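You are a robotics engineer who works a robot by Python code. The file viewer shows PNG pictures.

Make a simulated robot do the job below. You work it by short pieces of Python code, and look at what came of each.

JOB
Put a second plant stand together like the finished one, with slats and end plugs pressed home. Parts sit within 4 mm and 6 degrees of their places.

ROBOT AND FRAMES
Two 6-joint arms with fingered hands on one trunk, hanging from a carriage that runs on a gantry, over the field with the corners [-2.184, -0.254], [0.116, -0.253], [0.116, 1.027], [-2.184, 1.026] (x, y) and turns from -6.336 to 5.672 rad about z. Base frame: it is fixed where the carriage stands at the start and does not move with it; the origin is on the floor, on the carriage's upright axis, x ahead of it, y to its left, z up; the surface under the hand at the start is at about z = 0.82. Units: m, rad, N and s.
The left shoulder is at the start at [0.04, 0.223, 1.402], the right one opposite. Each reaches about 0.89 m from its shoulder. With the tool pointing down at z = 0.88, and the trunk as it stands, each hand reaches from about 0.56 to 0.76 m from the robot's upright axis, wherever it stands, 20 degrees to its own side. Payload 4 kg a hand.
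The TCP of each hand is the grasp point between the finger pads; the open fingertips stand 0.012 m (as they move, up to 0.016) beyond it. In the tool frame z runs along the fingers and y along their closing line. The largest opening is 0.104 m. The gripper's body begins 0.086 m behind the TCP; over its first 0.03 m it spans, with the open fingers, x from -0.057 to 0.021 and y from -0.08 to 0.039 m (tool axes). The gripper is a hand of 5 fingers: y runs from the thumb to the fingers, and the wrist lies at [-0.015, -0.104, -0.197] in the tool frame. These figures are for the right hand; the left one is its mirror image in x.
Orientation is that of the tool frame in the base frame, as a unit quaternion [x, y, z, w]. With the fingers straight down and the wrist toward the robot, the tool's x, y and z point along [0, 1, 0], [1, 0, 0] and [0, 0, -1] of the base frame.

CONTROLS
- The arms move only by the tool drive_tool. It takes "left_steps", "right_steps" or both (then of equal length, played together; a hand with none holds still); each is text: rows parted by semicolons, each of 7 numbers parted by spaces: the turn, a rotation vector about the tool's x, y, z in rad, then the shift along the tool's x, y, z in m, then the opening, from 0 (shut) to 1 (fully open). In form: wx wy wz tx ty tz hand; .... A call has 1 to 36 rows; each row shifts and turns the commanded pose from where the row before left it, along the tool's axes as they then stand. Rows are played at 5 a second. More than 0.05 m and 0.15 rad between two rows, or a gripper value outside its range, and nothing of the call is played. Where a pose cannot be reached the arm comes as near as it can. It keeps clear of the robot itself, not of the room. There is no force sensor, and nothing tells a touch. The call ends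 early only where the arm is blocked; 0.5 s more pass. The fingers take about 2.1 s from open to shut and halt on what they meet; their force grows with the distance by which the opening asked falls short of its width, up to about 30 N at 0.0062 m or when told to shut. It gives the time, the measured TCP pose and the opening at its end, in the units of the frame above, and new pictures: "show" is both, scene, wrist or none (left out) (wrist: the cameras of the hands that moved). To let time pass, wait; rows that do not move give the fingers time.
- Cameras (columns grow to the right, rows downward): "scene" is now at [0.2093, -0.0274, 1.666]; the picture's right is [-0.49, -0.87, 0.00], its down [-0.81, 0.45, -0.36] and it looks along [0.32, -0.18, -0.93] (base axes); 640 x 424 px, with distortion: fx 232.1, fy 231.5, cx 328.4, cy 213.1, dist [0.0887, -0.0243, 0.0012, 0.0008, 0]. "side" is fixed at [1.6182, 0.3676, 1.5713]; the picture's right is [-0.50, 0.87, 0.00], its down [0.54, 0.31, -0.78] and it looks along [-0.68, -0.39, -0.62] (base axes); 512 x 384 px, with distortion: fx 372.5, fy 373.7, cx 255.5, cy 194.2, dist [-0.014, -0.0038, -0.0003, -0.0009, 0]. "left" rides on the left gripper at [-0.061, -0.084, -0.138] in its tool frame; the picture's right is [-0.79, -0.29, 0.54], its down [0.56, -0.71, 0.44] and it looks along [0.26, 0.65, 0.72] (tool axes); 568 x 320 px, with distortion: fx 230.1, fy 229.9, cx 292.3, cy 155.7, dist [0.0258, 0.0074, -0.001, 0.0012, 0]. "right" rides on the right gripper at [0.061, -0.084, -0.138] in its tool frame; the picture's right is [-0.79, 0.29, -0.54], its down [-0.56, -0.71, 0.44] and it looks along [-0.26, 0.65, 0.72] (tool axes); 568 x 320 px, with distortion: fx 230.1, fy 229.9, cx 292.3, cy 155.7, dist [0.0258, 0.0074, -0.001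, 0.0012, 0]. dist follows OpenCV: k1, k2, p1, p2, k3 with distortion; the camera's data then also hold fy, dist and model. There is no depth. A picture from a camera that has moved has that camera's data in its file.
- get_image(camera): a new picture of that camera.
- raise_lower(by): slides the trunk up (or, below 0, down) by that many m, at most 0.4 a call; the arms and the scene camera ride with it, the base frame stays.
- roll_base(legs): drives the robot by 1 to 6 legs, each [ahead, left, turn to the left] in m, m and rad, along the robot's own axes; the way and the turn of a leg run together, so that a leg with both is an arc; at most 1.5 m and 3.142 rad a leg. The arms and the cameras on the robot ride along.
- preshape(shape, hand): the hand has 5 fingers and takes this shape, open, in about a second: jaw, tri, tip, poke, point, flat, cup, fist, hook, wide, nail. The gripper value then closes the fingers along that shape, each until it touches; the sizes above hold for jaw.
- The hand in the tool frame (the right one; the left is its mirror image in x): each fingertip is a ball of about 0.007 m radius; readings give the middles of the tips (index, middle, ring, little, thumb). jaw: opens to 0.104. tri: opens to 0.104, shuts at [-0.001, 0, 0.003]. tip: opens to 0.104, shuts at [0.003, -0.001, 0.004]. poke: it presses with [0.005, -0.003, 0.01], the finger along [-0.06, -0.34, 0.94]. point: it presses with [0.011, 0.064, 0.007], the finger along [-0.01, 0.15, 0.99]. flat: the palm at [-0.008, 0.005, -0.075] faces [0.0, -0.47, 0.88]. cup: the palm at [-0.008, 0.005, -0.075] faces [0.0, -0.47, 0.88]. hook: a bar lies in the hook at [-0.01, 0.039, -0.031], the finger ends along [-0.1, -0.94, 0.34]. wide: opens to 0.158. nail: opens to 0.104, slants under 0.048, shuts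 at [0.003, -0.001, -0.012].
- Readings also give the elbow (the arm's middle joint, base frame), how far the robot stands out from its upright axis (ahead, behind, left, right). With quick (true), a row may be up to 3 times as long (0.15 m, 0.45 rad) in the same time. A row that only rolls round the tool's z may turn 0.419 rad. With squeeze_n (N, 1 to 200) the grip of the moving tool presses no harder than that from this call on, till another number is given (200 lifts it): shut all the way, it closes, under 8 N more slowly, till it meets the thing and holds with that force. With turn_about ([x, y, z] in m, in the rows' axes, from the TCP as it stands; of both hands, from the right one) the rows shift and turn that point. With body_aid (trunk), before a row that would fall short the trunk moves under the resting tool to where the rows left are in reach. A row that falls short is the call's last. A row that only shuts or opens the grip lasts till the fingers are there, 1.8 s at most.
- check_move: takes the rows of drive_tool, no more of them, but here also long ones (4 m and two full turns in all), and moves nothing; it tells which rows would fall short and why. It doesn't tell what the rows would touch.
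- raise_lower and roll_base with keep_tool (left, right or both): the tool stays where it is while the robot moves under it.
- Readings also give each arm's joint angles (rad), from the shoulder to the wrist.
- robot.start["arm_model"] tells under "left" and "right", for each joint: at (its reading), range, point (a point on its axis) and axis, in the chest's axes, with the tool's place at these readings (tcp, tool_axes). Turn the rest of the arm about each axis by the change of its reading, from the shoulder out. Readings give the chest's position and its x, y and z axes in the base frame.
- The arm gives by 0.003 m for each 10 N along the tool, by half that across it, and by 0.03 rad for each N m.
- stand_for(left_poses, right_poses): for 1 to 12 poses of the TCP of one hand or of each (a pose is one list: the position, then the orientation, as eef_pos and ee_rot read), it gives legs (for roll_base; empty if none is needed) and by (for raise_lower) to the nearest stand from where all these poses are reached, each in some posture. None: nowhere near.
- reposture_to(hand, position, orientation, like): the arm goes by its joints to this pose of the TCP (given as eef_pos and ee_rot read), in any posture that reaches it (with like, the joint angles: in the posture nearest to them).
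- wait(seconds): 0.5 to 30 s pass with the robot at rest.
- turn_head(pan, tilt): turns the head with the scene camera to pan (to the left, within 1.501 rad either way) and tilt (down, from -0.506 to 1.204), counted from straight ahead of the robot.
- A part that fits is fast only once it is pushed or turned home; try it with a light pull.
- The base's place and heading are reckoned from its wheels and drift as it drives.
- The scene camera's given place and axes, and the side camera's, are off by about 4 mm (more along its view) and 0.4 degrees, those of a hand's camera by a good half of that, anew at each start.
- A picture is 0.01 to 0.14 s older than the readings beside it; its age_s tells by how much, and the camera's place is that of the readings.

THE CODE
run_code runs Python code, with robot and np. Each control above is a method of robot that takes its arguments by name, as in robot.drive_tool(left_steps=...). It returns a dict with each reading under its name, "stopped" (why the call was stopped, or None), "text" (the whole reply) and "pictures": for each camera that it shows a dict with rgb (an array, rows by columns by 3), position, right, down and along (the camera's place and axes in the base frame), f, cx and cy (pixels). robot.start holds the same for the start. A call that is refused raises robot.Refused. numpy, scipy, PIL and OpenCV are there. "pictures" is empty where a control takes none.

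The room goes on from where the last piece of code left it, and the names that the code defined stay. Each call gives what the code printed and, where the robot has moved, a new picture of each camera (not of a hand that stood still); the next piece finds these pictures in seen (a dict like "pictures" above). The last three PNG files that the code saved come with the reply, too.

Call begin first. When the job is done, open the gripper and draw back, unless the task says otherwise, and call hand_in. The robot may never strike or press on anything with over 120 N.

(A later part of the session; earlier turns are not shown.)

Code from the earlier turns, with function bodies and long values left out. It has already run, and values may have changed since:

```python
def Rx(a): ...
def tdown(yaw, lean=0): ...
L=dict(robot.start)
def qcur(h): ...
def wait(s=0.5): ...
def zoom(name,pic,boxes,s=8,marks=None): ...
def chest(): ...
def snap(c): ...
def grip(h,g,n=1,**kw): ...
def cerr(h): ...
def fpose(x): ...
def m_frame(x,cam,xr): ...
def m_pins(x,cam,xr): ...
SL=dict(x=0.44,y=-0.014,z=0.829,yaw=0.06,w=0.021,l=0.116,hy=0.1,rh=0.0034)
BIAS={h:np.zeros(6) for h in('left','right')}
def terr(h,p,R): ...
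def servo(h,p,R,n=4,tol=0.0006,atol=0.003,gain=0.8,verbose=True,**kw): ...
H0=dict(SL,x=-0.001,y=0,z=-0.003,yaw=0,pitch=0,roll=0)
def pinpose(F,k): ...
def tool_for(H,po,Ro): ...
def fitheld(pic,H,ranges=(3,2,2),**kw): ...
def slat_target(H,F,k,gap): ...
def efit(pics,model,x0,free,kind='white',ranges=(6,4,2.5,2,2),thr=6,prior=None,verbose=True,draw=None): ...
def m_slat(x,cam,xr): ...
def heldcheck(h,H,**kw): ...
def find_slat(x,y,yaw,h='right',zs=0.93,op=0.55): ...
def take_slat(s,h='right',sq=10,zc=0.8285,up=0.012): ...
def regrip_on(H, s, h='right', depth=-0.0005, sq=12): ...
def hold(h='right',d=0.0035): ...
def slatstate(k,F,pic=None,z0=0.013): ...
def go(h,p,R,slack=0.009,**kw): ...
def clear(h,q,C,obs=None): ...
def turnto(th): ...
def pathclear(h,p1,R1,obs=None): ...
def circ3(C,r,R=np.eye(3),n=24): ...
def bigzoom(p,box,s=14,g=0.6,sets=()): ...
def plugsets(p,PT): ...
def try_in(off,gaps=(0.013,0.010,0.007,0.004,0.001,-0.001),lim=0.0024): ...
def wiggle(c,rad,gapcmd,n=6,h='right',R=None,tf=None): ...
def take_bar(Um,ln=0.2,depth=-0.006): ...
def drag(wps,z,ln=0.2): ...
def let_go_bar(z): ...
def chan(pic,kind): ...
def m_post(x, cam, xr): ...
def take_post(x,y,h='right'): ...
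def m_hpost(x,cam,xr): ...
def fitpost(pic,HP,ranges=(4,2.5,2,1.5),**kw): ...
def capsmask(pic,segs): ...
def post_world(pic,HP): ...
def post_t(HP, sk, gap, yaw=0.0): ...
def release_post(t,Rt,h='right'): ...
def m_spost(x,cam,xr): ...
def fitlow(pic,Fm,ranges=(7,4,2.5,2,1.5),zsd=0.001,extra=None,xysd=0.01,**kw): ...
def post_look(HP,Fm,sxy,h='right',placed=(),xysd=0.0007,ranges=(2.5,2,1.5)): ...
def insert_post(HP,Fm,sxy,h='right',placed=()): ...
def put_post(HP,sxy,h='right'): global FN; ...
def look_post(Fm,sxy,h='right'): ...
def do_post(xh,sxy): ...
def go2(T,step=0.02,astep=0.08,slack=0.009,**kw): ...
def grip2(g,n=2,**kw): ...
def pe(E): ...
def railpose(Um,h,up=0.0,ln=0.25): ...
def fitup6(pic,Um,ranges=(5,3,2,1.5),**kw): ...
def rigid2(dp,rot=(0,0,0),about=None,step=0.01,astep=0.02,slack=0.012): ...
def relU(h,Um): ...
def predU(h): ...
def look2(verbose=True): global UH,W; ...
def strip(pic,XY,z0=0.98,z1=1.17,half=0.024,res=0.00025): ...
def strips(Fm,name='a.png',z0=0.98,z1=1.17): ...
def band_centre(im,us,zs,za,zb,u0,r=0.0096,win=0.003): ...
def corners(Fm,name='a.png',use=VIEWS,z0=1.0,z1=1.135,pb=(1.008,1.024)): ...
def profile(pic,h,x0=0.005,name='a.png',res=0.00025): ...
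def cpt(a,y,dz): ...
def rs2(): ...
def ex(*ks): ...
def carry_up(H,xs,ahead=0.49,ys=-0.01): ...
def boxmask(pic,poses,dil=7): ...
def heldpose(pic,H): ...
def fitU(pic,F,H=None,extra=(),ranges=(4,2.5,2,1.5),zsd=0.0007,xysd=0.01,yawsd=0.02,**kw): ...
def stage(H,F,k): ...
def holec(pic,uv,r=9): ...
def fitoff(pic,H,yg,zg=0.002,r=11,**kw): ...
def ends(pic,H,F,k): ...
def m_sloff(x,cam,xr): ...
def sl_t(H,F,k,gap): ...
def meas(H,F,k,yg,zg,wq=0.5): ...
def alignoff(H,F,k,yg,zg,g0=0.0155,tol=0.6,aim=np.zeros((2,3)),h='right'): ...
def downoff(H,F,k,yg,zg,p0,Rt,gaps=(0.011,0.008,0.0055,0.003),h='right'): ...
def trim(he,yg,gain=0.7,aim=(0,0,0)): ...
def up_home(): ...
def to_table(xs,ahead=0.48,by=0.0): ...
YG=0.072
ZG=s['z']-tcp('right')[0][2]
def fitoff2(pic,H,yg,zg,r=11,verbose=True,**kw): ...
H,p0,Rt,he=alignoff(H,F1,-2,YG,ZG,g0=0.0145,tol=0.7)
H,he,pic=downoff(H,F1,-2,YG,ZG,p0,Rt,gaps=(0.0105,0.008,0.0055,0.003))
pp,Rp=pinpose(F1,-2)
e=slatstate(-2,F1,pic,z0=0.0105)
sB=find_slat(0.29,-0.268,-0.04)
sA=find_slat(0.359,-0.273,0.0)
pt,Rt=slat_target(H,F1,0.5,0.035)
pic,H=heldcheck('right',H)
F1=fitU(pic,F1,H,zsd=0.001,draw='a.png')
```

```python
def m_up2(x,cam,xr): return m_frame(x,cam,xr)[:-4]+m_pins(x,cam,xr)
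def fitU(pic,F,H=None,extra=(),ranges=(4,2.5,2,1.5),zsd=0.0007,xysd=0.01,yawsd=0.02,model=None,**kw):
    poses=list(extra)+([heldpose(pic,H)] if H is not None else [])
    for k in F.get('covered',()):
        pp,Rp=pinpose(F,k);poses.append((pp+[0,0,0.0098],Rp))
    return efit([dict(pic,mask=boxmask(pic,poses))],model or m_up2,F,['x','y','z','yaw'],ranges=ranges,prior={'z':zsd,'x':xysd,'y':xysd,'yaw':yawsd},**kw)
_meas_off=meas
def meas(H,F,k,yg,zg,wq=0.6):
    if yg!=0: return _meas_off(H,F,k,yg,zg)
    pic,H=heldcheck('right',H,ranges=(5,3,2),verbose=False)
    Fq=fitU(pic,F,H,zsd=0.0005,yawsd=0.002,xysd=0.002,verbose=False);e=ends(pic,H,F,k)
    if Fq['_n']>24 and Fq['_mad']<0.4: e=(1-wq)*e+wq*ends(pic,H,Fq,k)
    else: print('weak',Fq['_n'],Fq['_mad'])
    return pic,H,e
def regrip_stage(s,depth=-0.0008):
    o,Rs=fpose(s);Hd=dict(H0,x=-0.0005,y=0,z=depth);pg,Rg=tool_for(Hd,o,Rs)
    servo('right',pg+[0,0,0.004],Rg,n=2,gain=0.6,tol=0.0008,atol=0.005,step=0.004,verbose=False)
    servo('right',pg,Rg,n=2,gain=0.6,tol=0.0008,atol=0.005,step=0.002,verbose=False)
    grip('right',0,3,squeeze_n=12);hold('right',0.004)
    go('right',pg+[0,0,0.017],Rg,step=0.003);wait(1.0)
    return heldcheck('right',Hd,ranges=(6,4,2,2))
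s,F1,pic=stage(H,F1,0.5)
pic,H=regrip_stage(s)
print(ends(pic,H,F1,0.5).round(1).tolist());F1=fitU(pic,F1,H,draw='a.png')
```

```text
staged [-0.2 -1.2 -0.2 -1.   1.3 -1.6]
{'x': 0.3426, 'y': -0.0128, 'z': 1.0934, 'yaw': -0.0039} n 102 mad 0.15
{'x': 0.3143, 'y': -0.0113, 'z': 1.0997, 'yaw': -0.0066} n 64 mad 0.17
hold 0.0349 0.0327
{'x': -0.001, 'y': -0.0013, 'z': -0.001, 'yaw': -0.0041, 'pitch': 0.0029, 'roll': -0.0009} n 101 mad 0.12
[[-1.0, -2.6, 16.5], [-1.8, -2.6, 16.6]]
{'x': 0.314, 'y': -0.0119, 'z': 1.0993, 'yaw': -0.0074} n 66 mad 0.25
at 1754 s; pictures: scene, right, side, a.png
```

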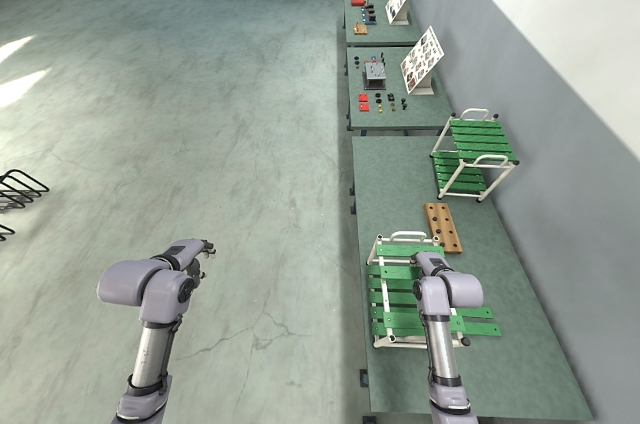

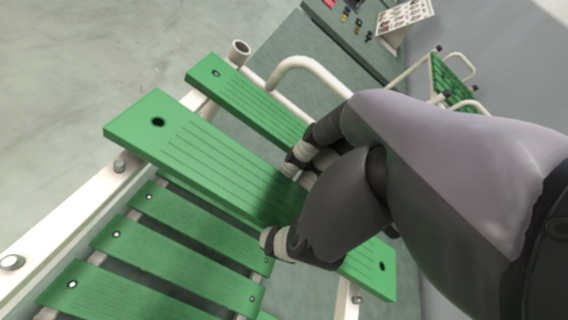

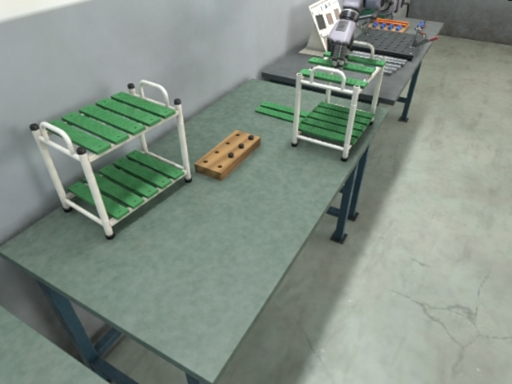

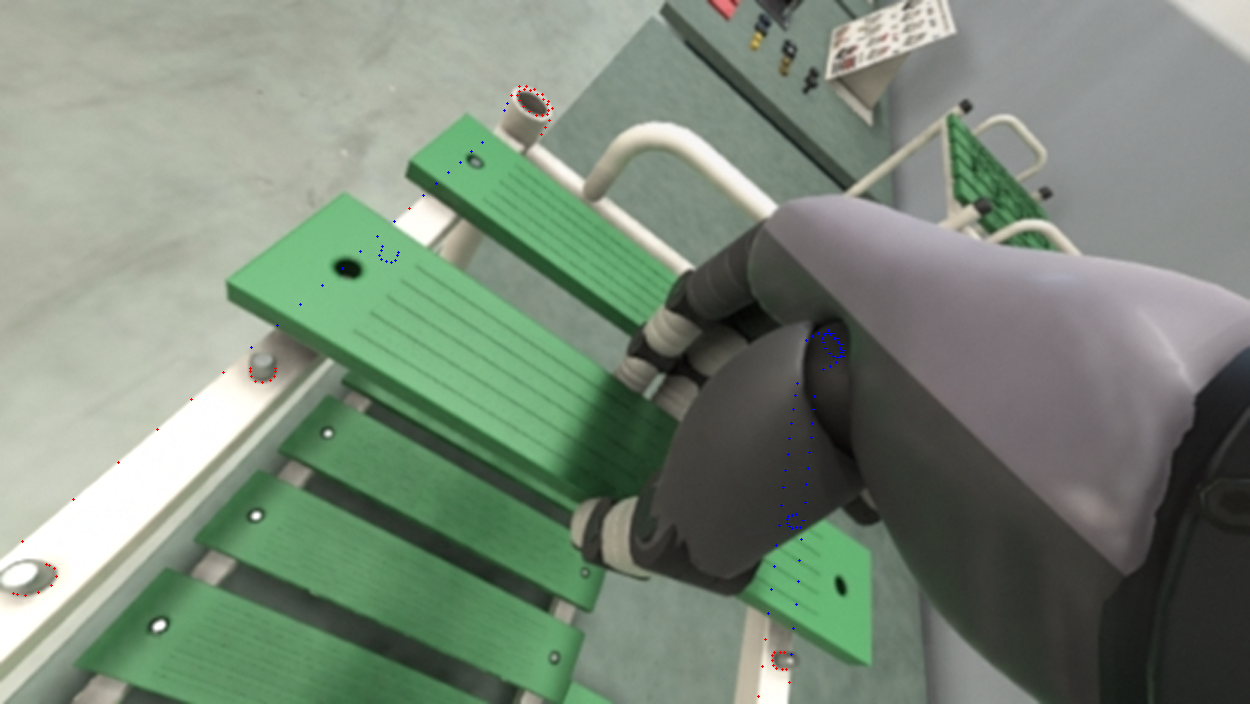

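```python
def placeC(H,F,k,tries=3):
    pt,Rt=sl_t(H,F,k,0.018);go('right',pt,Rt,step=0.005);wait(0.5)
    for tr in range(tries):
        H,p0,Rt,he=alignoff(H,F,k,0,None,g0=0.0145,tol=0.7)
        H,he,pic=downoff(H,F,k,0,None,p0,Rt,gaps=(0.0105,0.008,0.0055,0.004))
        if he[:,2].max()<7.8: break
        print('retry');go('right',p0+[0,0,0.016],Rt,step=0.003,slack=0.015)
    else: raise AssertionError('not on pins')
    g=max(0.004,he[:,2].mean()/1000-0.0008);go('right',p0+[0,0,g],Rt,step=0.003,slack=0.015)
    grip('right',0.42,2,squeeze_n=200)
    go('right',p0+[0,0,0.018],Rt,step=0.004,slack=0.015);go('right',p0+[0,0,0.035],Rt,step=0.01,slack=0.015);BIAS['right'][:]=0;wait(0.5)
    pic=snap('right');F=dict(F,covered=tuple(F['covered'])+(k,));Fq=fitU(pic,F,zsd=0.0005,yawsd=0.002,xysd=0.002);e=slatstate(k,Fq,pic,z0=0.0105)
    zoom('b.png',pic,[(90,70,260,220),(310,220,410,320)],4)
    return F,e
F1,e=placeC(H,F1,1)
```

```text
al [[-0.7, -0.2, 14.3], [-1.4, -0.2, 14.2]]
 al [[0.4, -0.0, 14.4], [-0.4, -0.0, 14.6]]
 gap 0.0105 [[-0.5, 0.2, 11.2], [-1.0, 0.2, 10.2]] [-0.5 -0.4  0.1 -0.4  3.8 -3.1] 0.0335
 gap 0.008 [[-0.9, 0.2, 8.5], [-0.7, 0.2, 8.5]] [-0.8 -0.5  0.3 -0.3  3.8 -3.2] 0.0336
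 gap 0.0055 [[0.1, 0.2, 8.6], [-0.1, 0.3, 3.3]] [ 0.7 -0.7  0.8 -0.2  0.8 -3.5] 0.0335
retry
 al [[1.4, -1.1, 12.0], [0.5, -1.0, 18.3]]
 al [[-0.3, -0.3, 14.1], [-1.1, -0.3, 15.7]]
 al [[-1.4, 1.4, 15.0], [-0.2, 1.4, 14.3]]
 al [[3.4, 1.8, 14.8], [-1.4, 1.9, 13.5]]
 al [[-1.3, -1.2, 14.6], [1.3, -1.2, 15.3]]
 al [[0.4, 0.4, 13.8], [-0.8, 0.4, 14.7]]
 al [[-0.1, -1.1, 13.2], [0.2, -1.0, 14.1]]
 al [[-0.2, -0.5, 13.6], [0.1, -0.5, 14.3]]
 gap 0.0105 [[0.9, -0.2, 10.3], [1.2, -0.2, 10.5]] [ 1.1 -1.1  0.2  3.   0.4 -2.9] 0.0338
 gap 0.008 [[0.8, -0.2, 6.4], [0.3, -0.2, 8.5]] [ 0.4 -1.6 -0.4  1.1  2.4 -3.6] 0.0338
 gap 0.0055 [[0.3, -0.1, 4.6], [0.4, -0.0, 8.4]] [ 0.2 -1.   1.   1.2  0.4 -3.9] 0.0338
 gap 0.004 [[0.2, -0.1, 4.5], [-0.5, -0.1, 6.9]] [-0.2 -1.2  1.6  0.3 -1.7 -4.1] 0.0335
{'x': 0.3145, 'y': -0.0118, 'z': 1.0992, 'yaw': -0.0064} n 45 mad 0.17
rests [[0.4, 0.1, -0.6], [-0.5, 0.1, 0.9]] 102 0.13
at 1790 s; pictures: scene, right, side, b.png
```

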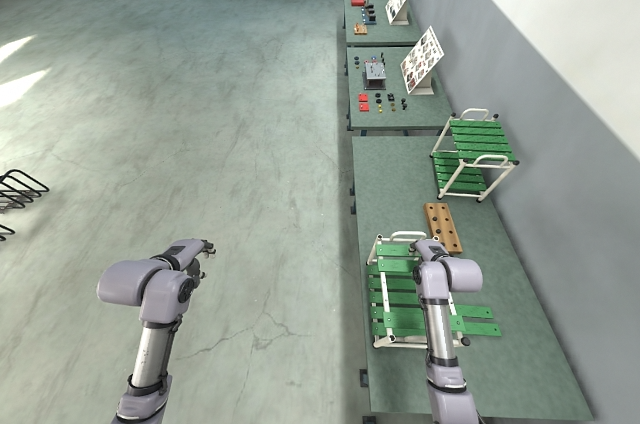

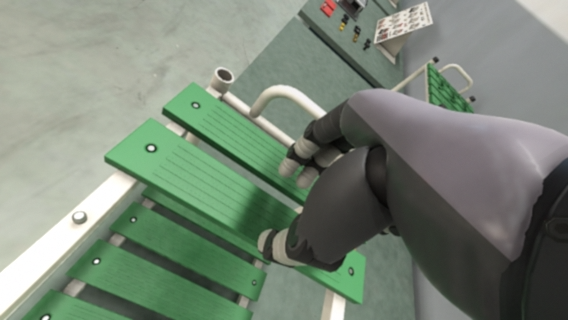

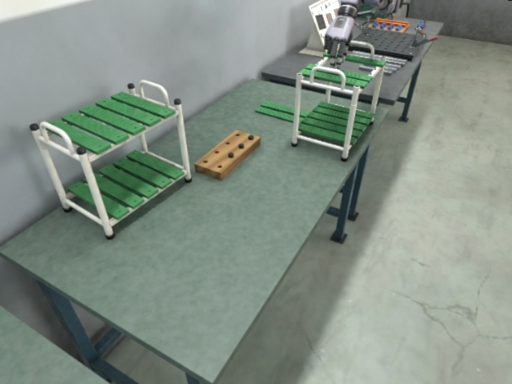

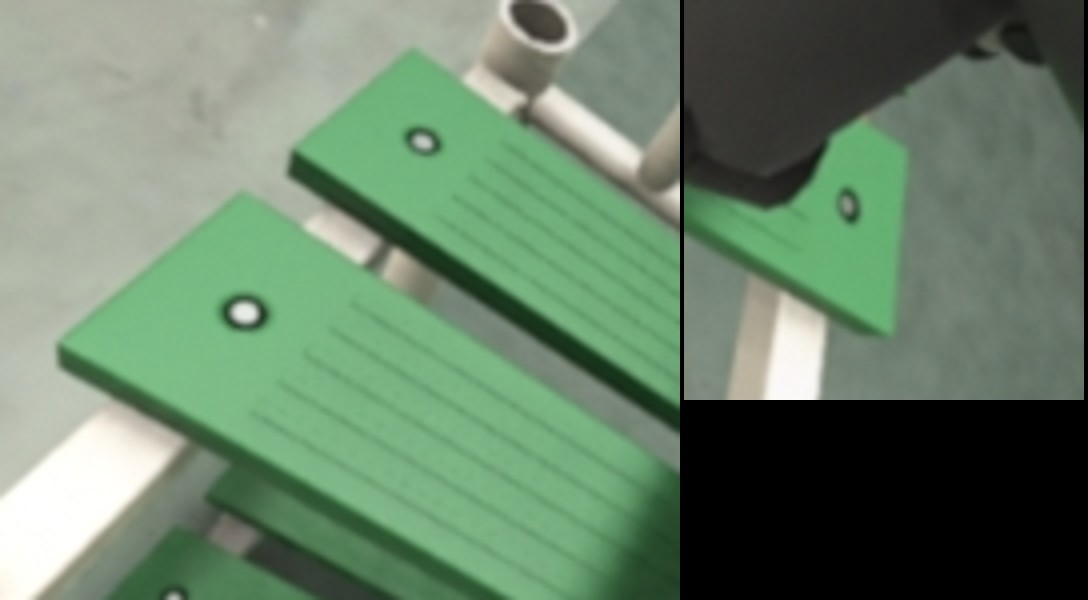

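```python
to_table(0.26,0.475)
sB=find_slat(0.2885,-0.268,-0.044)
sA=find_slat(0.223,-0.2745,-0.011)
print(clear('right',qcur('right'),chest(),ex('table')))
H,pg,Rg=take_slat(sA,zc=0.8295)
H,pg,Rg=regrip_on(H,sB,depth=0.002)
grip('right',0,1,squeeze_n=15);wait(1)
pic,H=heldcheck('right',H);assert H['z']>0
pic,H=carry_up(H,0.29,ahead=0.485)
F1=fitU(pic,F1,H,ranges=(8,5,3,2,1.5),zsd=0.001)
pt,Rt=slat_target(H,F1,-0.5,0.035);go('right',pt,Rt,step=0.012);wait(0.5)
pic,H=heldcheck('right',H);F1=fitU(pic,F1,H,zsd=0.001,draw='a.png')
```

```text
base [-0.1419 -0.0032  0.0145] [-0.1417, -0.0014, 0.016]
base [-0.2153  0.0012  0.0006] [-0.2127, 0.0022, -0.003]
clear (0.071, 'stand')
chest [-0.216, 0.0009, 1.4211]
{'x': 0.2864, 'y': -0.2683, 'z': 0.8284, 'yaw': -0.0432} n 102 mad 0.08
{'x': 0.2239, 'y': -0.2734, 'z': 0.8287, 'yaw': -0.012} n 102 mad 0.10
(0.063, 'stand')
at slat [-0.6  1.1  2.1  1.6 -3.  -1.5] 0.8316
{'x': 0.0022, 'y': -0.0003, 'z': -0.0034, 'yaw': 0.0008, 'pitch': 0.0064, 'roll': -0.0023} n 101 mad 0.09
0.0384 [0.0084, 0.0242, 0.0041] [-0.01, 0.0237, 0.0036] [0.0003, -0.031, 0.0035]
{'x': -0.0026, 'y': -0.0006, 'z': -0.0035, 'yaw': -0.0002, 'pitch': 0.003, 'roll': -0.0037} n 102 mad 0.09
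{'x': -0.0023, 'y': -0.0008, 'z': -0.003, 'yaw': -0.0019, 'pitch': 0.0139, 'roll': 0.0176} n 100 mad 0.09
0.0365
set down [ 0.9  0.5 -0.1 -0.8 -0.8 -0.6]
{'x': 0.286, 'y': -0.2682, 'z': 0.838, 'yaw': -0.0403} n 102 mad 0.13
{'x': 0.0018, 'y': -0.0009, 'z': 0.0023, 'yaw': -0.0251, 'pitch': 0.022, 'roll': 0.0048} n 100 mad 0.09
opening 0.0369
{'x': 0.0013, 'y': -0.0013, 'z': 0.0023, 'yaw': -0.0075, 'pitch': 0.0165, 'roll': 0.0161} n 100 mad 0.10
chest [-0.2156, 0.0003, 1.6005]
{'x': 0.0009, 'y': -0.0007, 'z': 0.0023, 'yaw': -0.0307, 'pitch': 0.0041, 'roll': -0.004} n 99 mad 0.14
base [-0.1928  0.265  -0.0068] [-0.1928, 0.2666, -0.004]
{'x': 0.0012, 'y': -0.0011, 'z': 0.002, 'yaw': -0.0091, 'pitch': 0.0056, 'roll': -0.0145} n 85 mad 0.13
[ 0.2895 -0.0233  1.1833]
{'x': 0.3151, 'y': -0.011, 'z': 1.0996, 'yaw': -0.008} n 61 mad 0.21
{'x': 0.0012, 'y': -0.0004, 'z': 0.002, 'yaw': -0.0341, 'pitch': -0.0001, 'roll': -0.0199} n 100 mad 0.11
{'x': 0.3152, 'y': -0.0113, 'z': 1.1002, 'yaw': -0.0052} n 54 mad 0.20
at 1842 s; pictures: scene, right, left, side, a.png
```

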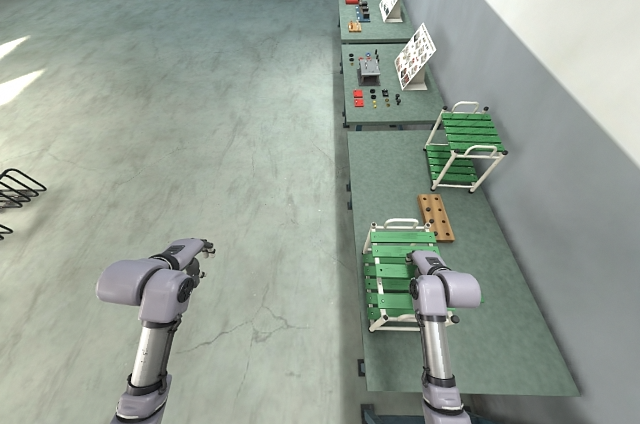

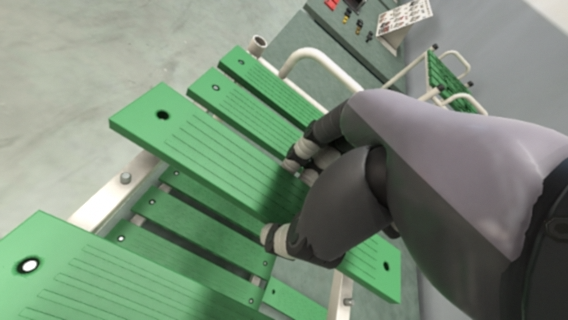

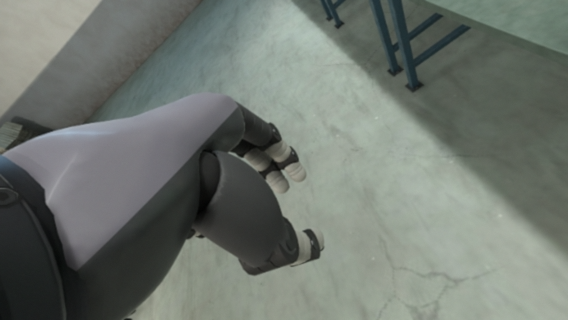

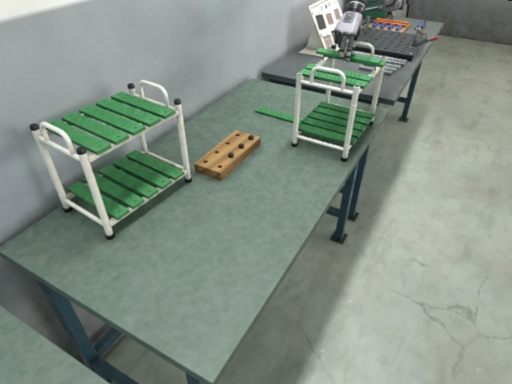

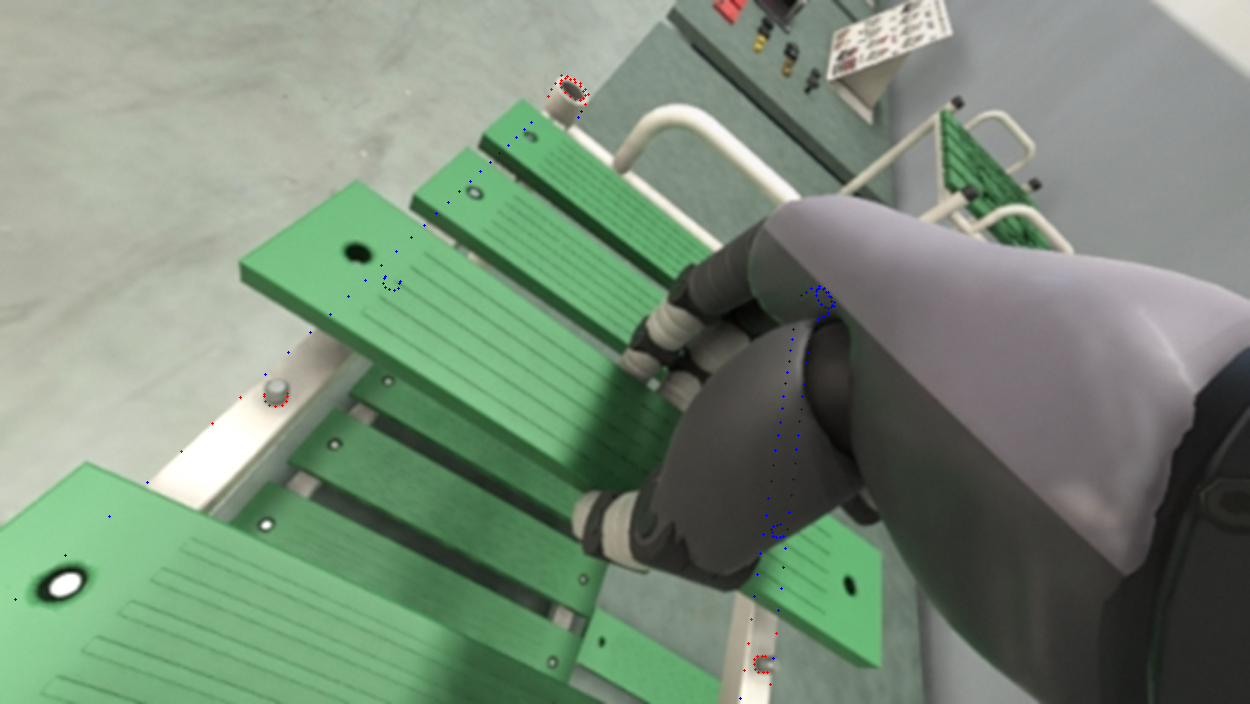

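```python
hold('right',0.004);wait(0.5);pic,H=heldcheck('right',H,ranges=(7,4,2,2))
F1=dict(F1,yaw=-0.0068)
s,F1,pic=stage(H,F1,-0.5)
pic,H=regrip_stage(s)
print(ends(pic,H,F1,-0.5).round(1).tolist());F1=fitU(pic,dict(F1,yaw=-0.0068),H,yawsd=0.001)
F1,e=placeC(H,F1,0)
```

```text
hold 0.0367 0.0357
{'x': 0.0008, 'y': -0.0008, 'z': 0.0021, 'yaw': -0.0201, 'pitch': -0.0069, 'roll': -0.0269} n 99 mad 0.13
staged [-1.2  0.8 -0.6  3.5  1.4  1. ]
{'x': 0.2859, 'y': -0.0134, 'z': 1.0928, 'yaw': 0.0021} n 102 mad 0.19
{'x': 0.3151, 'y': -0.0132, 'z': 1.099, 'yaw': -0.0048} n 51 mad 0.17
hold 0.0368 0.0353
{'x': 0.0007, 'y': 0.0011, 'z': -0.0015, 'yaw': -0.0043, 'pitch': 0.008, 'roll': -0.0018} n 99 mad 0.10
[[-0.8, -0.9, 16.3], [-0.7, -0.9, 16.2]]
{'x': 0.3153, 'y': -0.0128, 'z': 1.0992, 'yaw': -0.0062} n 54 mad 0.27
 al [[0.3, -2.4, 12.5], [-1.0, -2.4, 16.1]]
 al [[1.3, 0.4, 12.5], [-0.5, 0.5, 15.4]]
 al [[-0.6, 0.2, 15.0], [-0.6, 0.2, 16.0]]
 gap 0.0105 [[-0.3, -0.0, 10.9], [0.1, -0.0, 11.3]] [ 0.2 -1.3 -0.7 -4.3 -3.7  1.2] 0.0361
 gap 0.008 [[-1.2, 0.1, 7.9], [-1.2, 0.1, 9.0]] [-1.  -1.4 -1.  -4.2 -2.7  0.9] 0.0361
 gap 0.0055 [[-0.2, 0.7, 7.2], [-0.3, 0.7, 5.4]] [-0.1 -0.4 -0.7 -2.1 -2.7  0.7] 0.0361
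 gap 0.004 [[-0.6, 0.8, 7.2], [-0.9, 0.9, 3.3]] [-1.  -0.4 -0.6 -2.1 -2.7  0.7] 0.0361
{'x': 0.3157, 'y': -0.0124, 'z': 1.0991, 'yaw': -0.0047} n 46 mad 0.23
rests [[0.9, 0.8, -1.2], [-0.9, 0.8, 0.8]] 102 0.13
at 1879 s; pictures: scene, right, side, a.png, b.png
```

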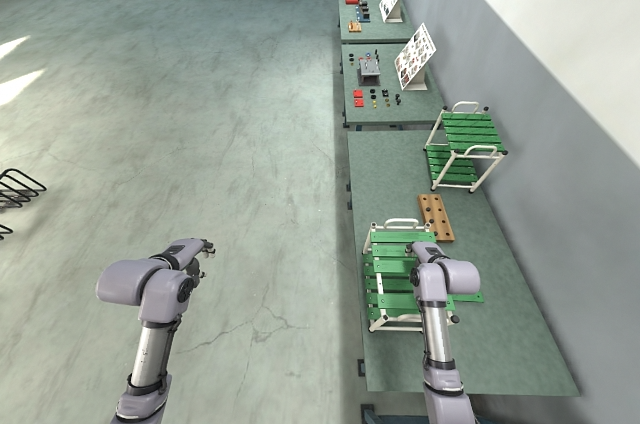

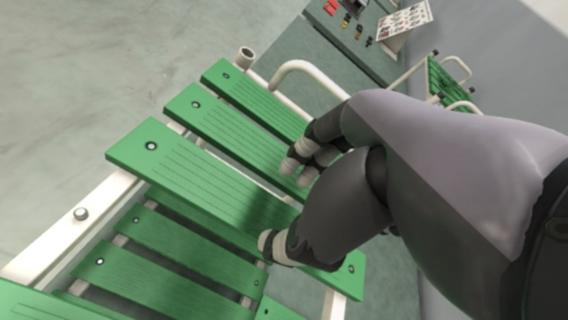

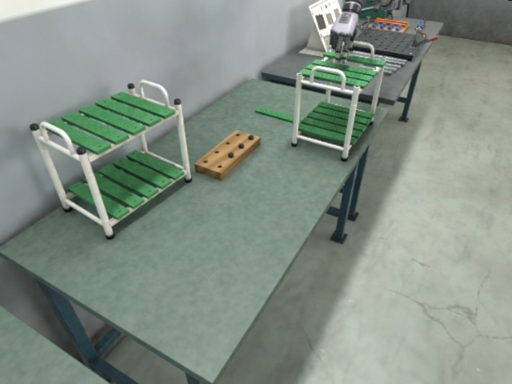

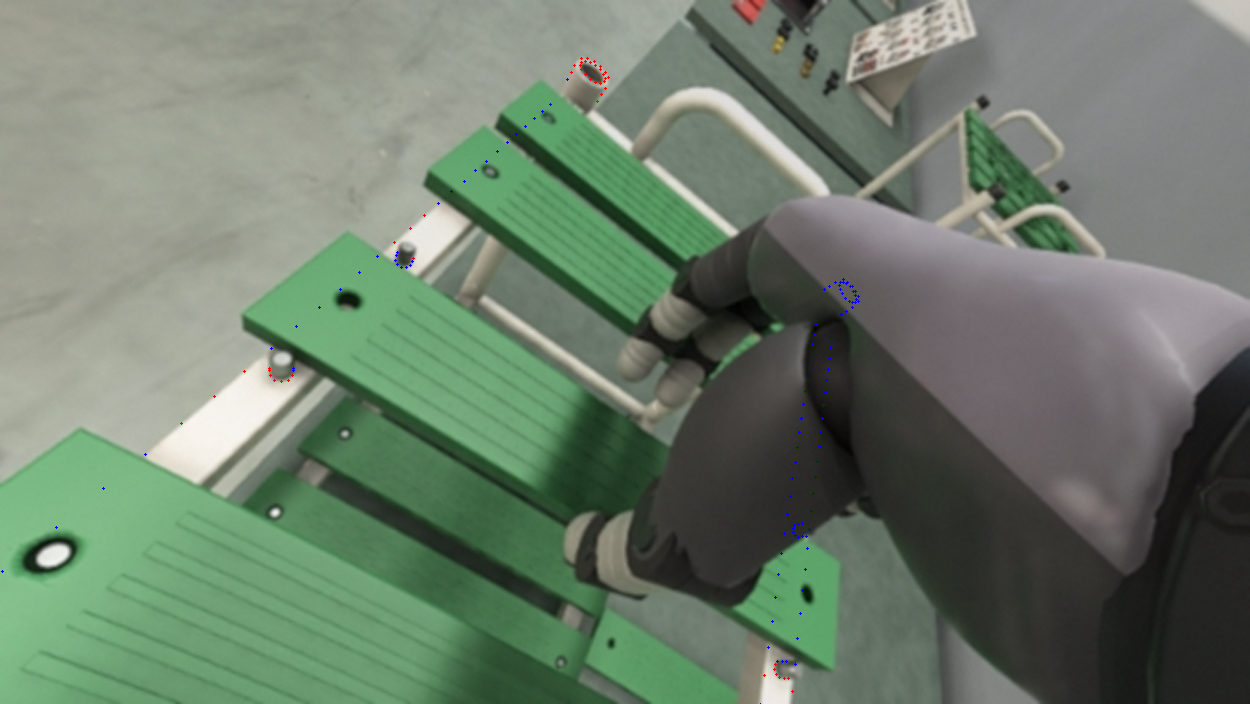

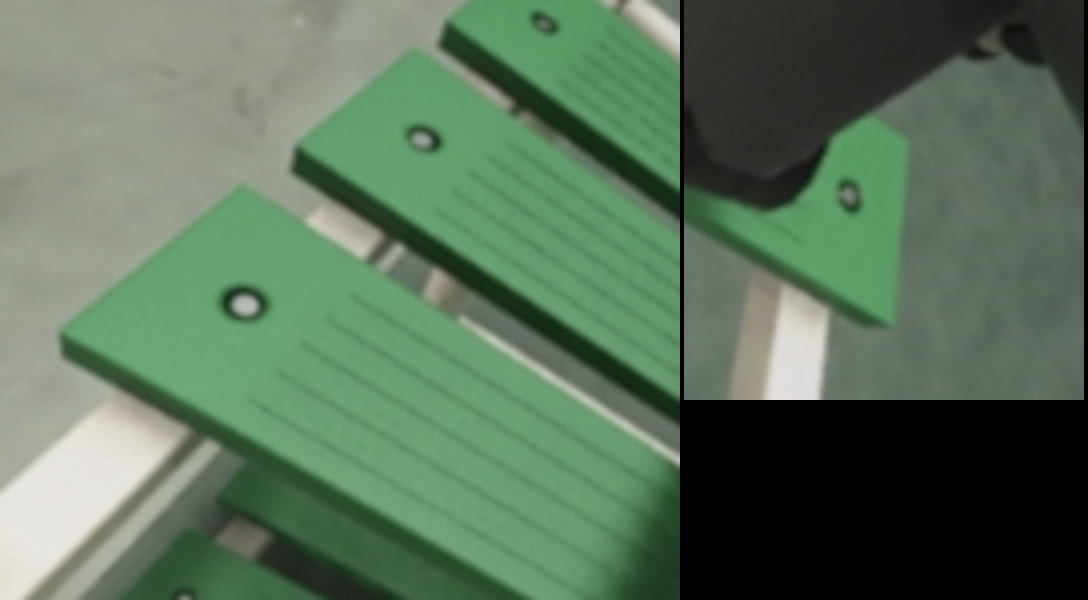

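```python
to_table(0.30,0.48)
sA=find_slat(0.2864,-0.268,-0.043)
pic=snap('right')
go('right',[0.30,-0.26,0.93],tdown(0),step=0.02);wait(0.5);pic=snap('right')
lo=efit([pic],m_slat,dict(SL,x=0.315,y=-0.0115,z=0.8808,yaw=-0.007),['x','y','z','yaw'],kind='green',ranges=(6,4,3,2),prior={'z':0.001,'yaw':0.003},draw='a.png')
TH=0.284
def bridge(lo,th=TH):
    o,R=fpose(lo);edge=o+R@[0,-0.1161,0];tz=sA['z']-0.0098;Ls=(edge[2]-tz)/np.sin(th)
    Rb=R@Rx(th);return edge+Rb@[0,-Ls+0.1161,0.0098],Rb,0.2322-Ls
ob,Rb,ov=bridge(lo);print(ob,ov)
pt,Rt=tool_for(dict(H0,x=-0.002,z=-0.0034),ob,Rb);print(pt,pathclear('right',pt,Rt,ex('table')))
```

```text
base [-0.193  -0.0013 -0.01  ] [-0.1921, -0.0, -0.01]
base [-0.1815  0.0002 -0.0003] [-0.1768, -0.0002, -0.003]
clear (0.07, 'stand')
chest [-0.1805, -0.001, 1.4218]
{'x': 0.2877, 'y': -0.2682, 'z': 0.8281, 'yaw': -0.044} n 103 mad 0.11
{'x': 0.3147, 'y': -0.0118, 'z': 0.8799, 'yaw': -0.0095} n 54 mad 0.14
[ 0.3126 -0.2301  0.8603] 0.01249646244564881
[ 0.3146 -0.231   0.8635] (True, (0.052, 'stand'), array([ 0.03,  0.04,  1.6 ,  0.31, -0.97,  0.03]))
at 1894 s; pictures: scene, right, left, side, a.png
```

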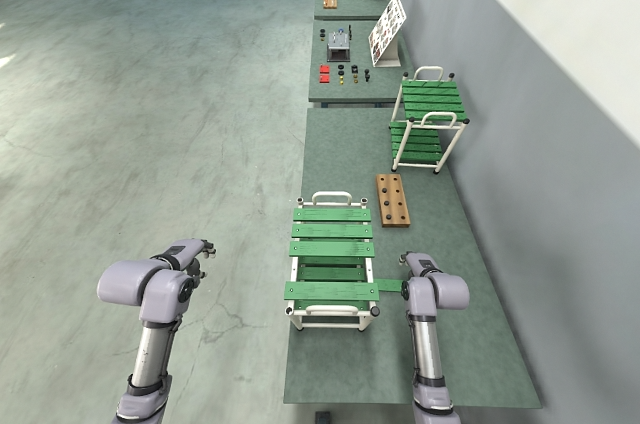

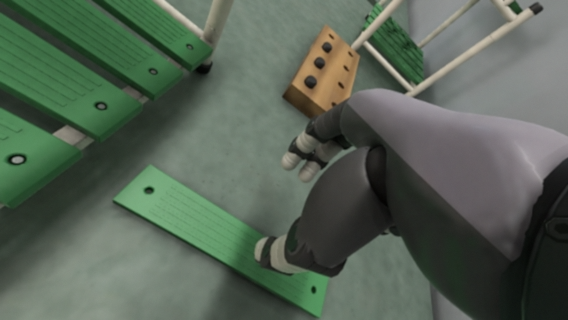

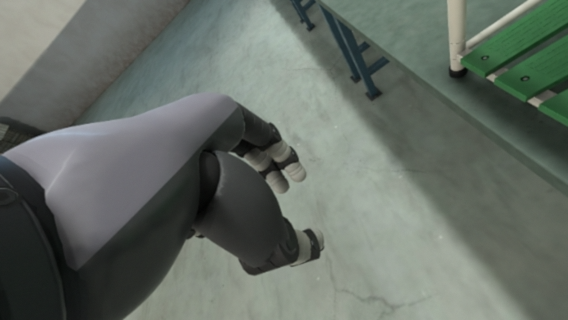

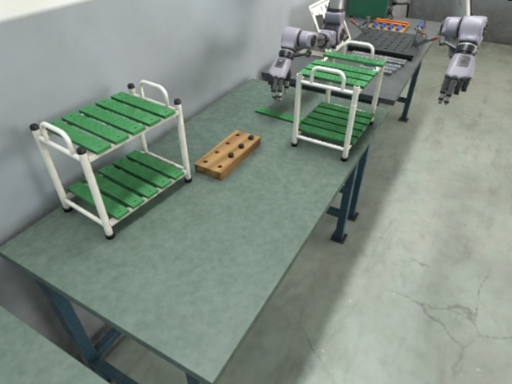

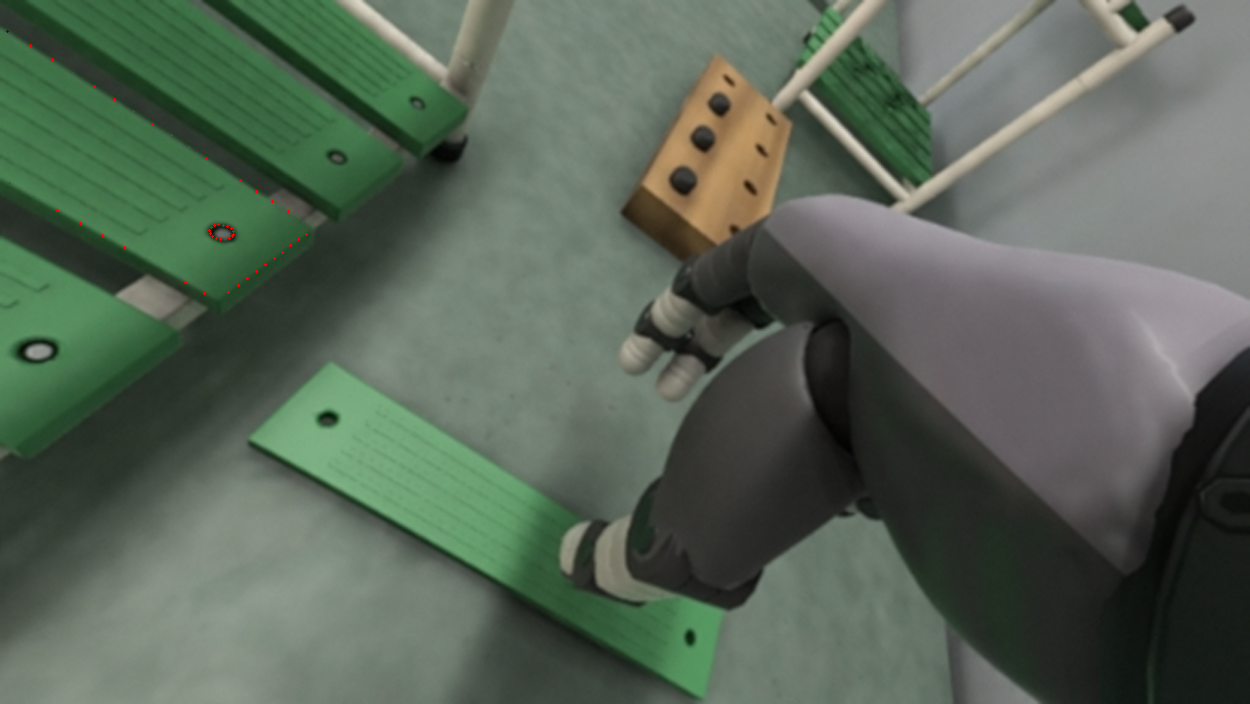

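```python
go('right',[sA['x'],sA['y'],0.865],tdown(sA['yaw']),step=0.02)
ob,Rb,ov=bridge(lo,0.29)
H,pg,Rg=take_slat(sA,zc=0.829)
pt,Rt=tool_for(H,ob,Rb)
go('right',pt+[0,-0.037,0.012],Rt,step=0.01,astep=0.05);pic,H=heldcheck('right',H,ranges=(7,4,2,2))
pt,Rt=tool_for(H,ob,Rb)
go('right',pt+[0,0,0.009],Rt,step=0.008);go('right',pt-[0,0,0.0005],Rt,step=0.003);wait(0.5)
pic,H=heldcheck('right',H,ranges=(7,4,2,2));print((terr('right',pt,Rt)*1000).round(1),L['right_opening'])
o,R=heldpose(pic,H);print('right end z',(o+R@[0,-0.1161,-0.0098])[2],'over edge',(R.T@(fpose(lo)[0]+fpose(lo)[1]@[0,-0.1161,0]-o)).round(4))
```

```text
at slat [ 1.4  1.7  2.2  4.7 -0.6  2.7] 0.8312
{'x': 0.0008, 'y': -0.0013, 'z': -0.0031, 'yaw': -0.0041, 'pitch': 0.0068, 'roll': -0.0071} n 101 mad 0.12
0.0406 [0.0073, 0.0257, 0.0041] [-0.0099, 0.0245, 0.0044] [0.0003, -0.0322, 0.0034]
{'x': -0.0025, 'y': -0.0011, 'z': -0.0035, 'yaw': -0.0058, 'pitch': 0.0057, 'roll': -0.0076} n 102 mad 0.09
{'x': -0.0031, 'y': -0.0013, 'z': -0.0034, 'yaw': -0.0016, 'pitch': 0.021, 'roll': 0.0189} n 103 mad 0.11
0.0352
{'x': -0.0031, 'y': -0.0013, 'z': -0.0033, 'yaw': -0.0005, 'pitch': 0.0234, 'roll': 0.0186} n 96 mad 0.12
{'x': -0.0032, 'y': -0.0008, 'z': -0.0031, 'yaw': -0.0132, 'pitch': 0.0252, 'roll': 0.0174} n 88 mad 0.16
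[-1.3  0.7 -0.2 -1.4  4.3 -1.7] 0.0352
right end z 0.8187754670710963 over edge [-0.0001  0.0981 -0.0094]
at 1908 s; pictures: scene, right, side
```

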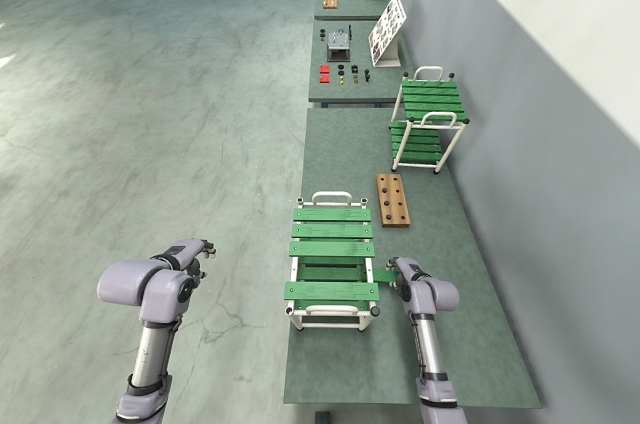

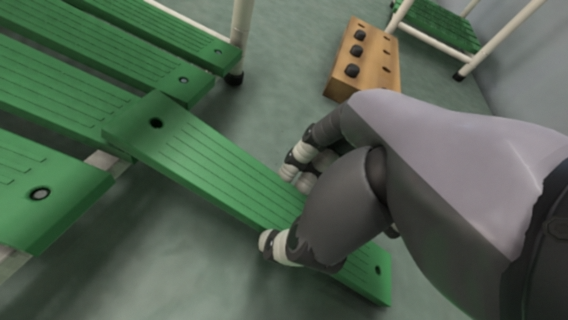

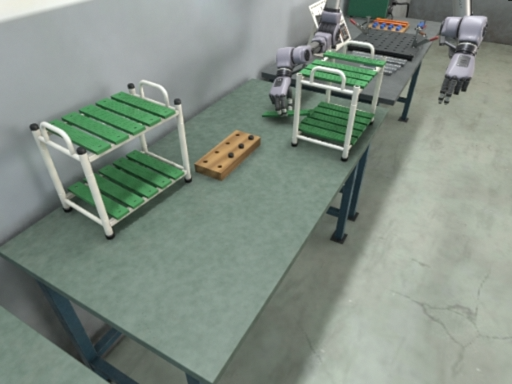

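```python
grip('right',0.48,2);wait(0.3+0.2)
pic=snap('right');H1=fitheld(pic,H,ranges=(7,4,2,2));o,R=heldpose(pic,H1);print(o,ob)
Hd=dict(H0,x=-0.0005,y=0,z=0.002);pg,Rg=tool_for(Hd,o,R)
servo('right',pg,Rg,n=2,gain=0.5,tol=0.001,atol=0.006,verbose=False,step=0.003)
grip('right',0,3,squeeze_n=12)
go('right',pg+[0,0,0.010],Rg,step=0.003);wait(0.5);pic,H=heldcheck('right',Hd,ranges=(7,4,2,2))
go('right',pg+[0,-0.05,0.012],Rg,step=0.01)
go('right',pg+[0,-0.05,0.012],tdown(0),step=0.01,astep=0.05);grip('right',0,1,squeeze_n=15);wait(1)
pic,H=heldcheck('right',H,ranges=(7,4,2,2));print(L['right_opening'])
```

```text
{'x': -0.0032, 'y': -0.0011, 'z': -0.002, 'yaw': -0.0107, 'pitch': 0.0324, 'roll': 0.0203} n 90 mad 0.14
[ 0.3114 -0.2253  0.8617] [ 0.3127 -0.2257  0.8609]
{'x': -0.0001, 'y': -0.0013, 'z': 0.0023, 'yaw': 0.0034, 'pitch': -0.0053, 'roll': 0.0073} n 82 mad 0.15
{'x': 0.0001, 'y': -0.0012, 'z': 0.0022, 'yaw': 0.0109, 'pitch': -0.0022, 'roll': 0.003} n 97 mad 0.12
0.0357
at 1921 s; pictures: scene, right, side
```

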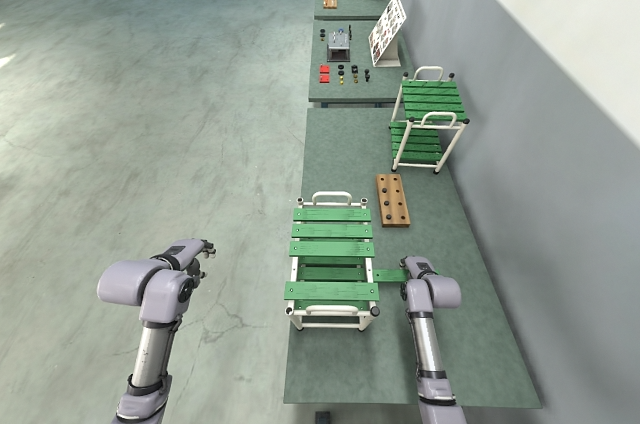

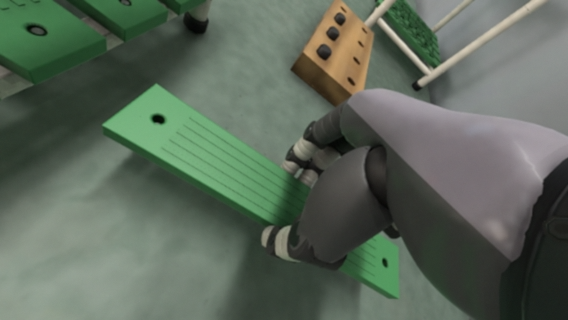

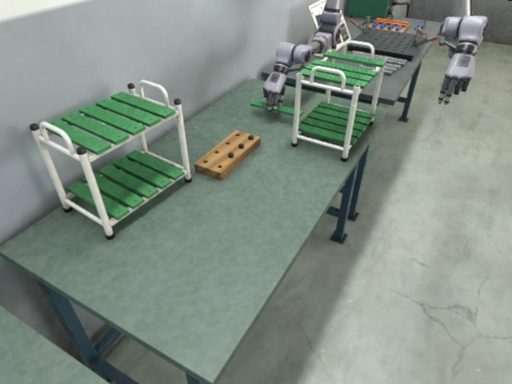

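```python
pic,H=carry_up(H,0.29,ahead=0.485)
F1=fitU(pic,F1,H,ranges=(8,5,3,2,1.5),zsd=0.001,yawsd=0.004)
hold('right',0.004)
pt,Rt=sl_t(H,F1,0,0.04);go('right',pt,Rt,step=0.012);wait(0.5)
pic,H=heldcheck('right',H,ranges=(7,4,2,2));F1=fitU(pic,F1,H,zsd=0.001,yawsd=0.003,draw='a.png')
```

```text
chest [-0.1813, -0.0009, 1.5983]
{'x': 0.0002, 'y': -0.0013, 'z': 0.0021, 'yaw': 0.0104, 'pitch': 0.0069, 'roll': -0.0029} n 98 mad 0.10
base [-0.1935  0.2709  0.0034] [-0.1955, 0.2723, 0.002]
{'x': 0.0003, 'y': -0.0008, 'z': 0.0017, 'yaw': -0.0018, 'pitch': 0.0011, 'roll': -0.0084} n 88 mad 0.12
[ 0.2916 -0.0145  1.1796]
{'x': 0.3152, 'y': -0.0121, 'z': 1.0989, 'yaw': -0.0056} n 58 mad 0.26
hold 0.0352 0.0339
{'x': 0.0002, 'y': -0.0006, 'z': 0.0017, 'yaw': -0.0087, 'pitch': 0.0078, 'roll': -0.0086} n 87 mad 0.13
{'x': 0.316, 'y': -0.0115, 'z': 1.0991, 'yaw': -0.0048} n 46 mad 0.21
at 1931 s; pictures: scene, right, left, side, a.png
```

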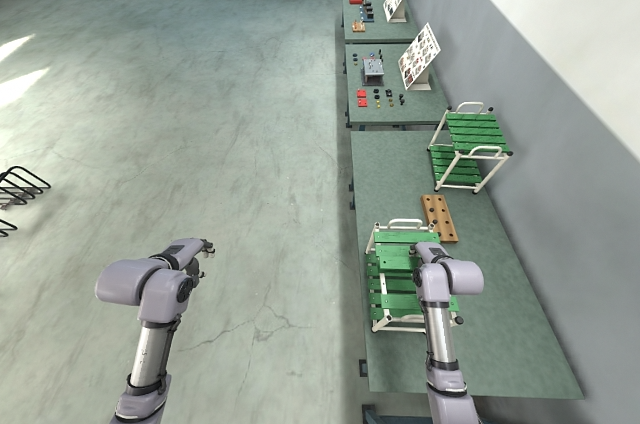

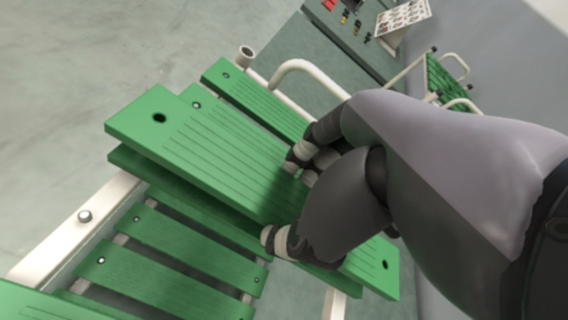

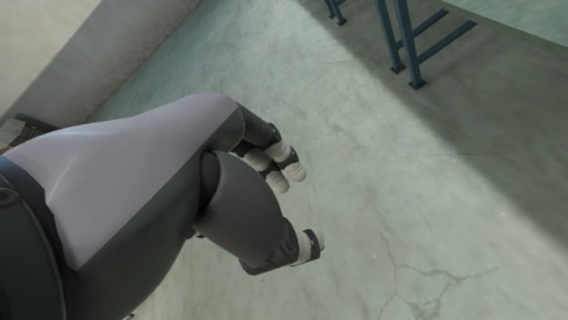

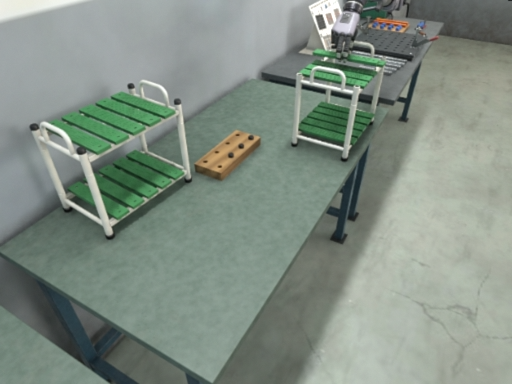

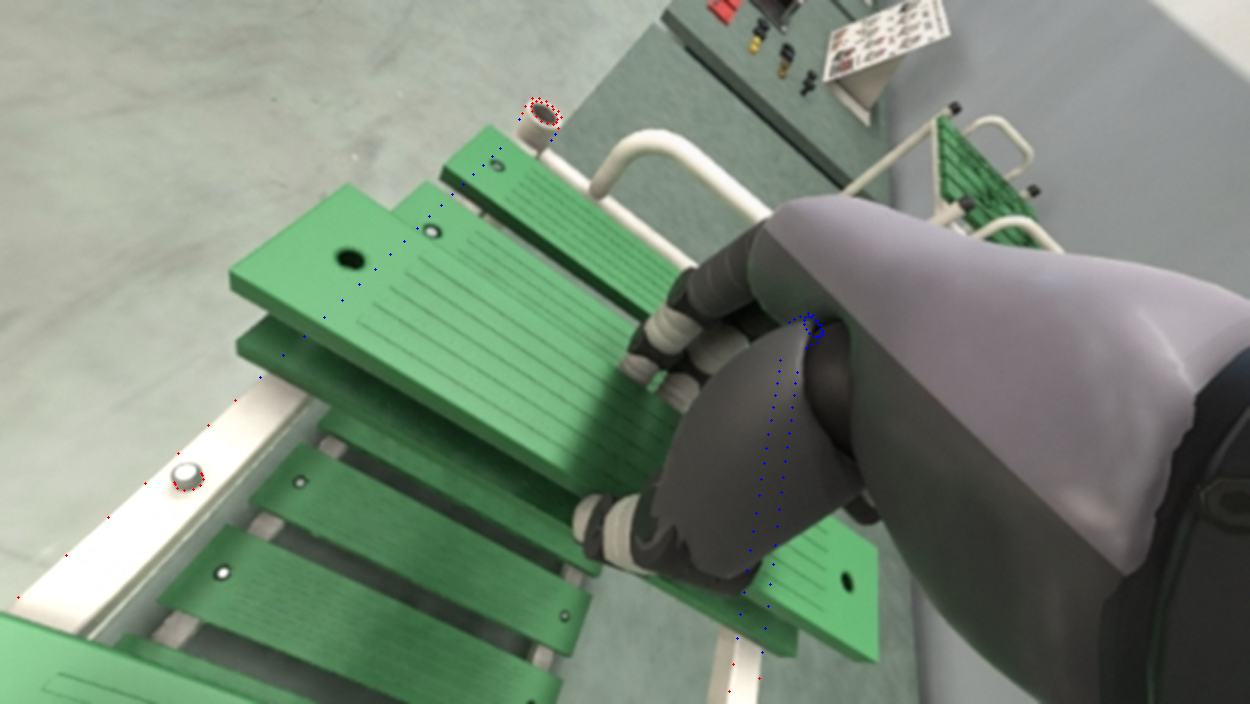

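```python
F1=dict(F1,yaw=-0.0066)
pt,Rt=sl_t(H,F1,0,0.018);servo('right',pt,Rt,n=2,gain=0.6,tol=0.001,atol=0.006,verbose=False,step=0.008)
pt,Rt=sl_t(H,F1,0,0.0098);go('right',pt,Rt,step=0.002);wait(0.5);print((terr('right',pt,Rt)*1000).round(1))
grip('right',0.47,2);go('right',pt+[0,0,0.022],Rt,step=0.006);wait(0.5)
pic=snap('right');pp,Rp=pinpose(F1,0)
s=efit([pic],m_slat,dict(SL,x=pp[0],y=pp[1],z=pp[2]+0.0196,yaw=F1['yaw']),['x','y','z','yaw'],kind='green',ranges=(4,3,2),prior={'z':0.001})
PS=[]
for dx,dz in((-0.03,0.05),(-0.056,0.05),(-0.056,0.03)):
    go('right',pp+[dx,0,dz],tdown(F1['yaw']),step=0.015);wait(0.5);pic=snap('right');PS.append(pic)
    Fq=fitU(pic,F1,extra=[fpose(s)],zsd=0.001,draw='a.png' if dz==0.05 else 'b.png')
```

```text
[-0.1  1.5 -0.2  1.6 -1.9  0.9]
{'x': 0.3153, 'y': -0.0108, 'z': 1.1028, 'yaw': -0.0012} n 103 mad 0.19
{'x': 0.3151, 'y': -0.0111, 'z': 1.0986, 'yaw': -0.0047} n 59 mad 0.29
{'x': 0.3159, 'y': -0.0119, 'z': 1.0998, 'yaw': -0.0061} n 50 mad 0.35
{'x': 0.314, 'y': -0.0111, 'z': 1.0974, 'yaw': -0.0069} n 59 mad 0.21
at 1942 s; pictures: scene, right, side, a.png, b.png
```

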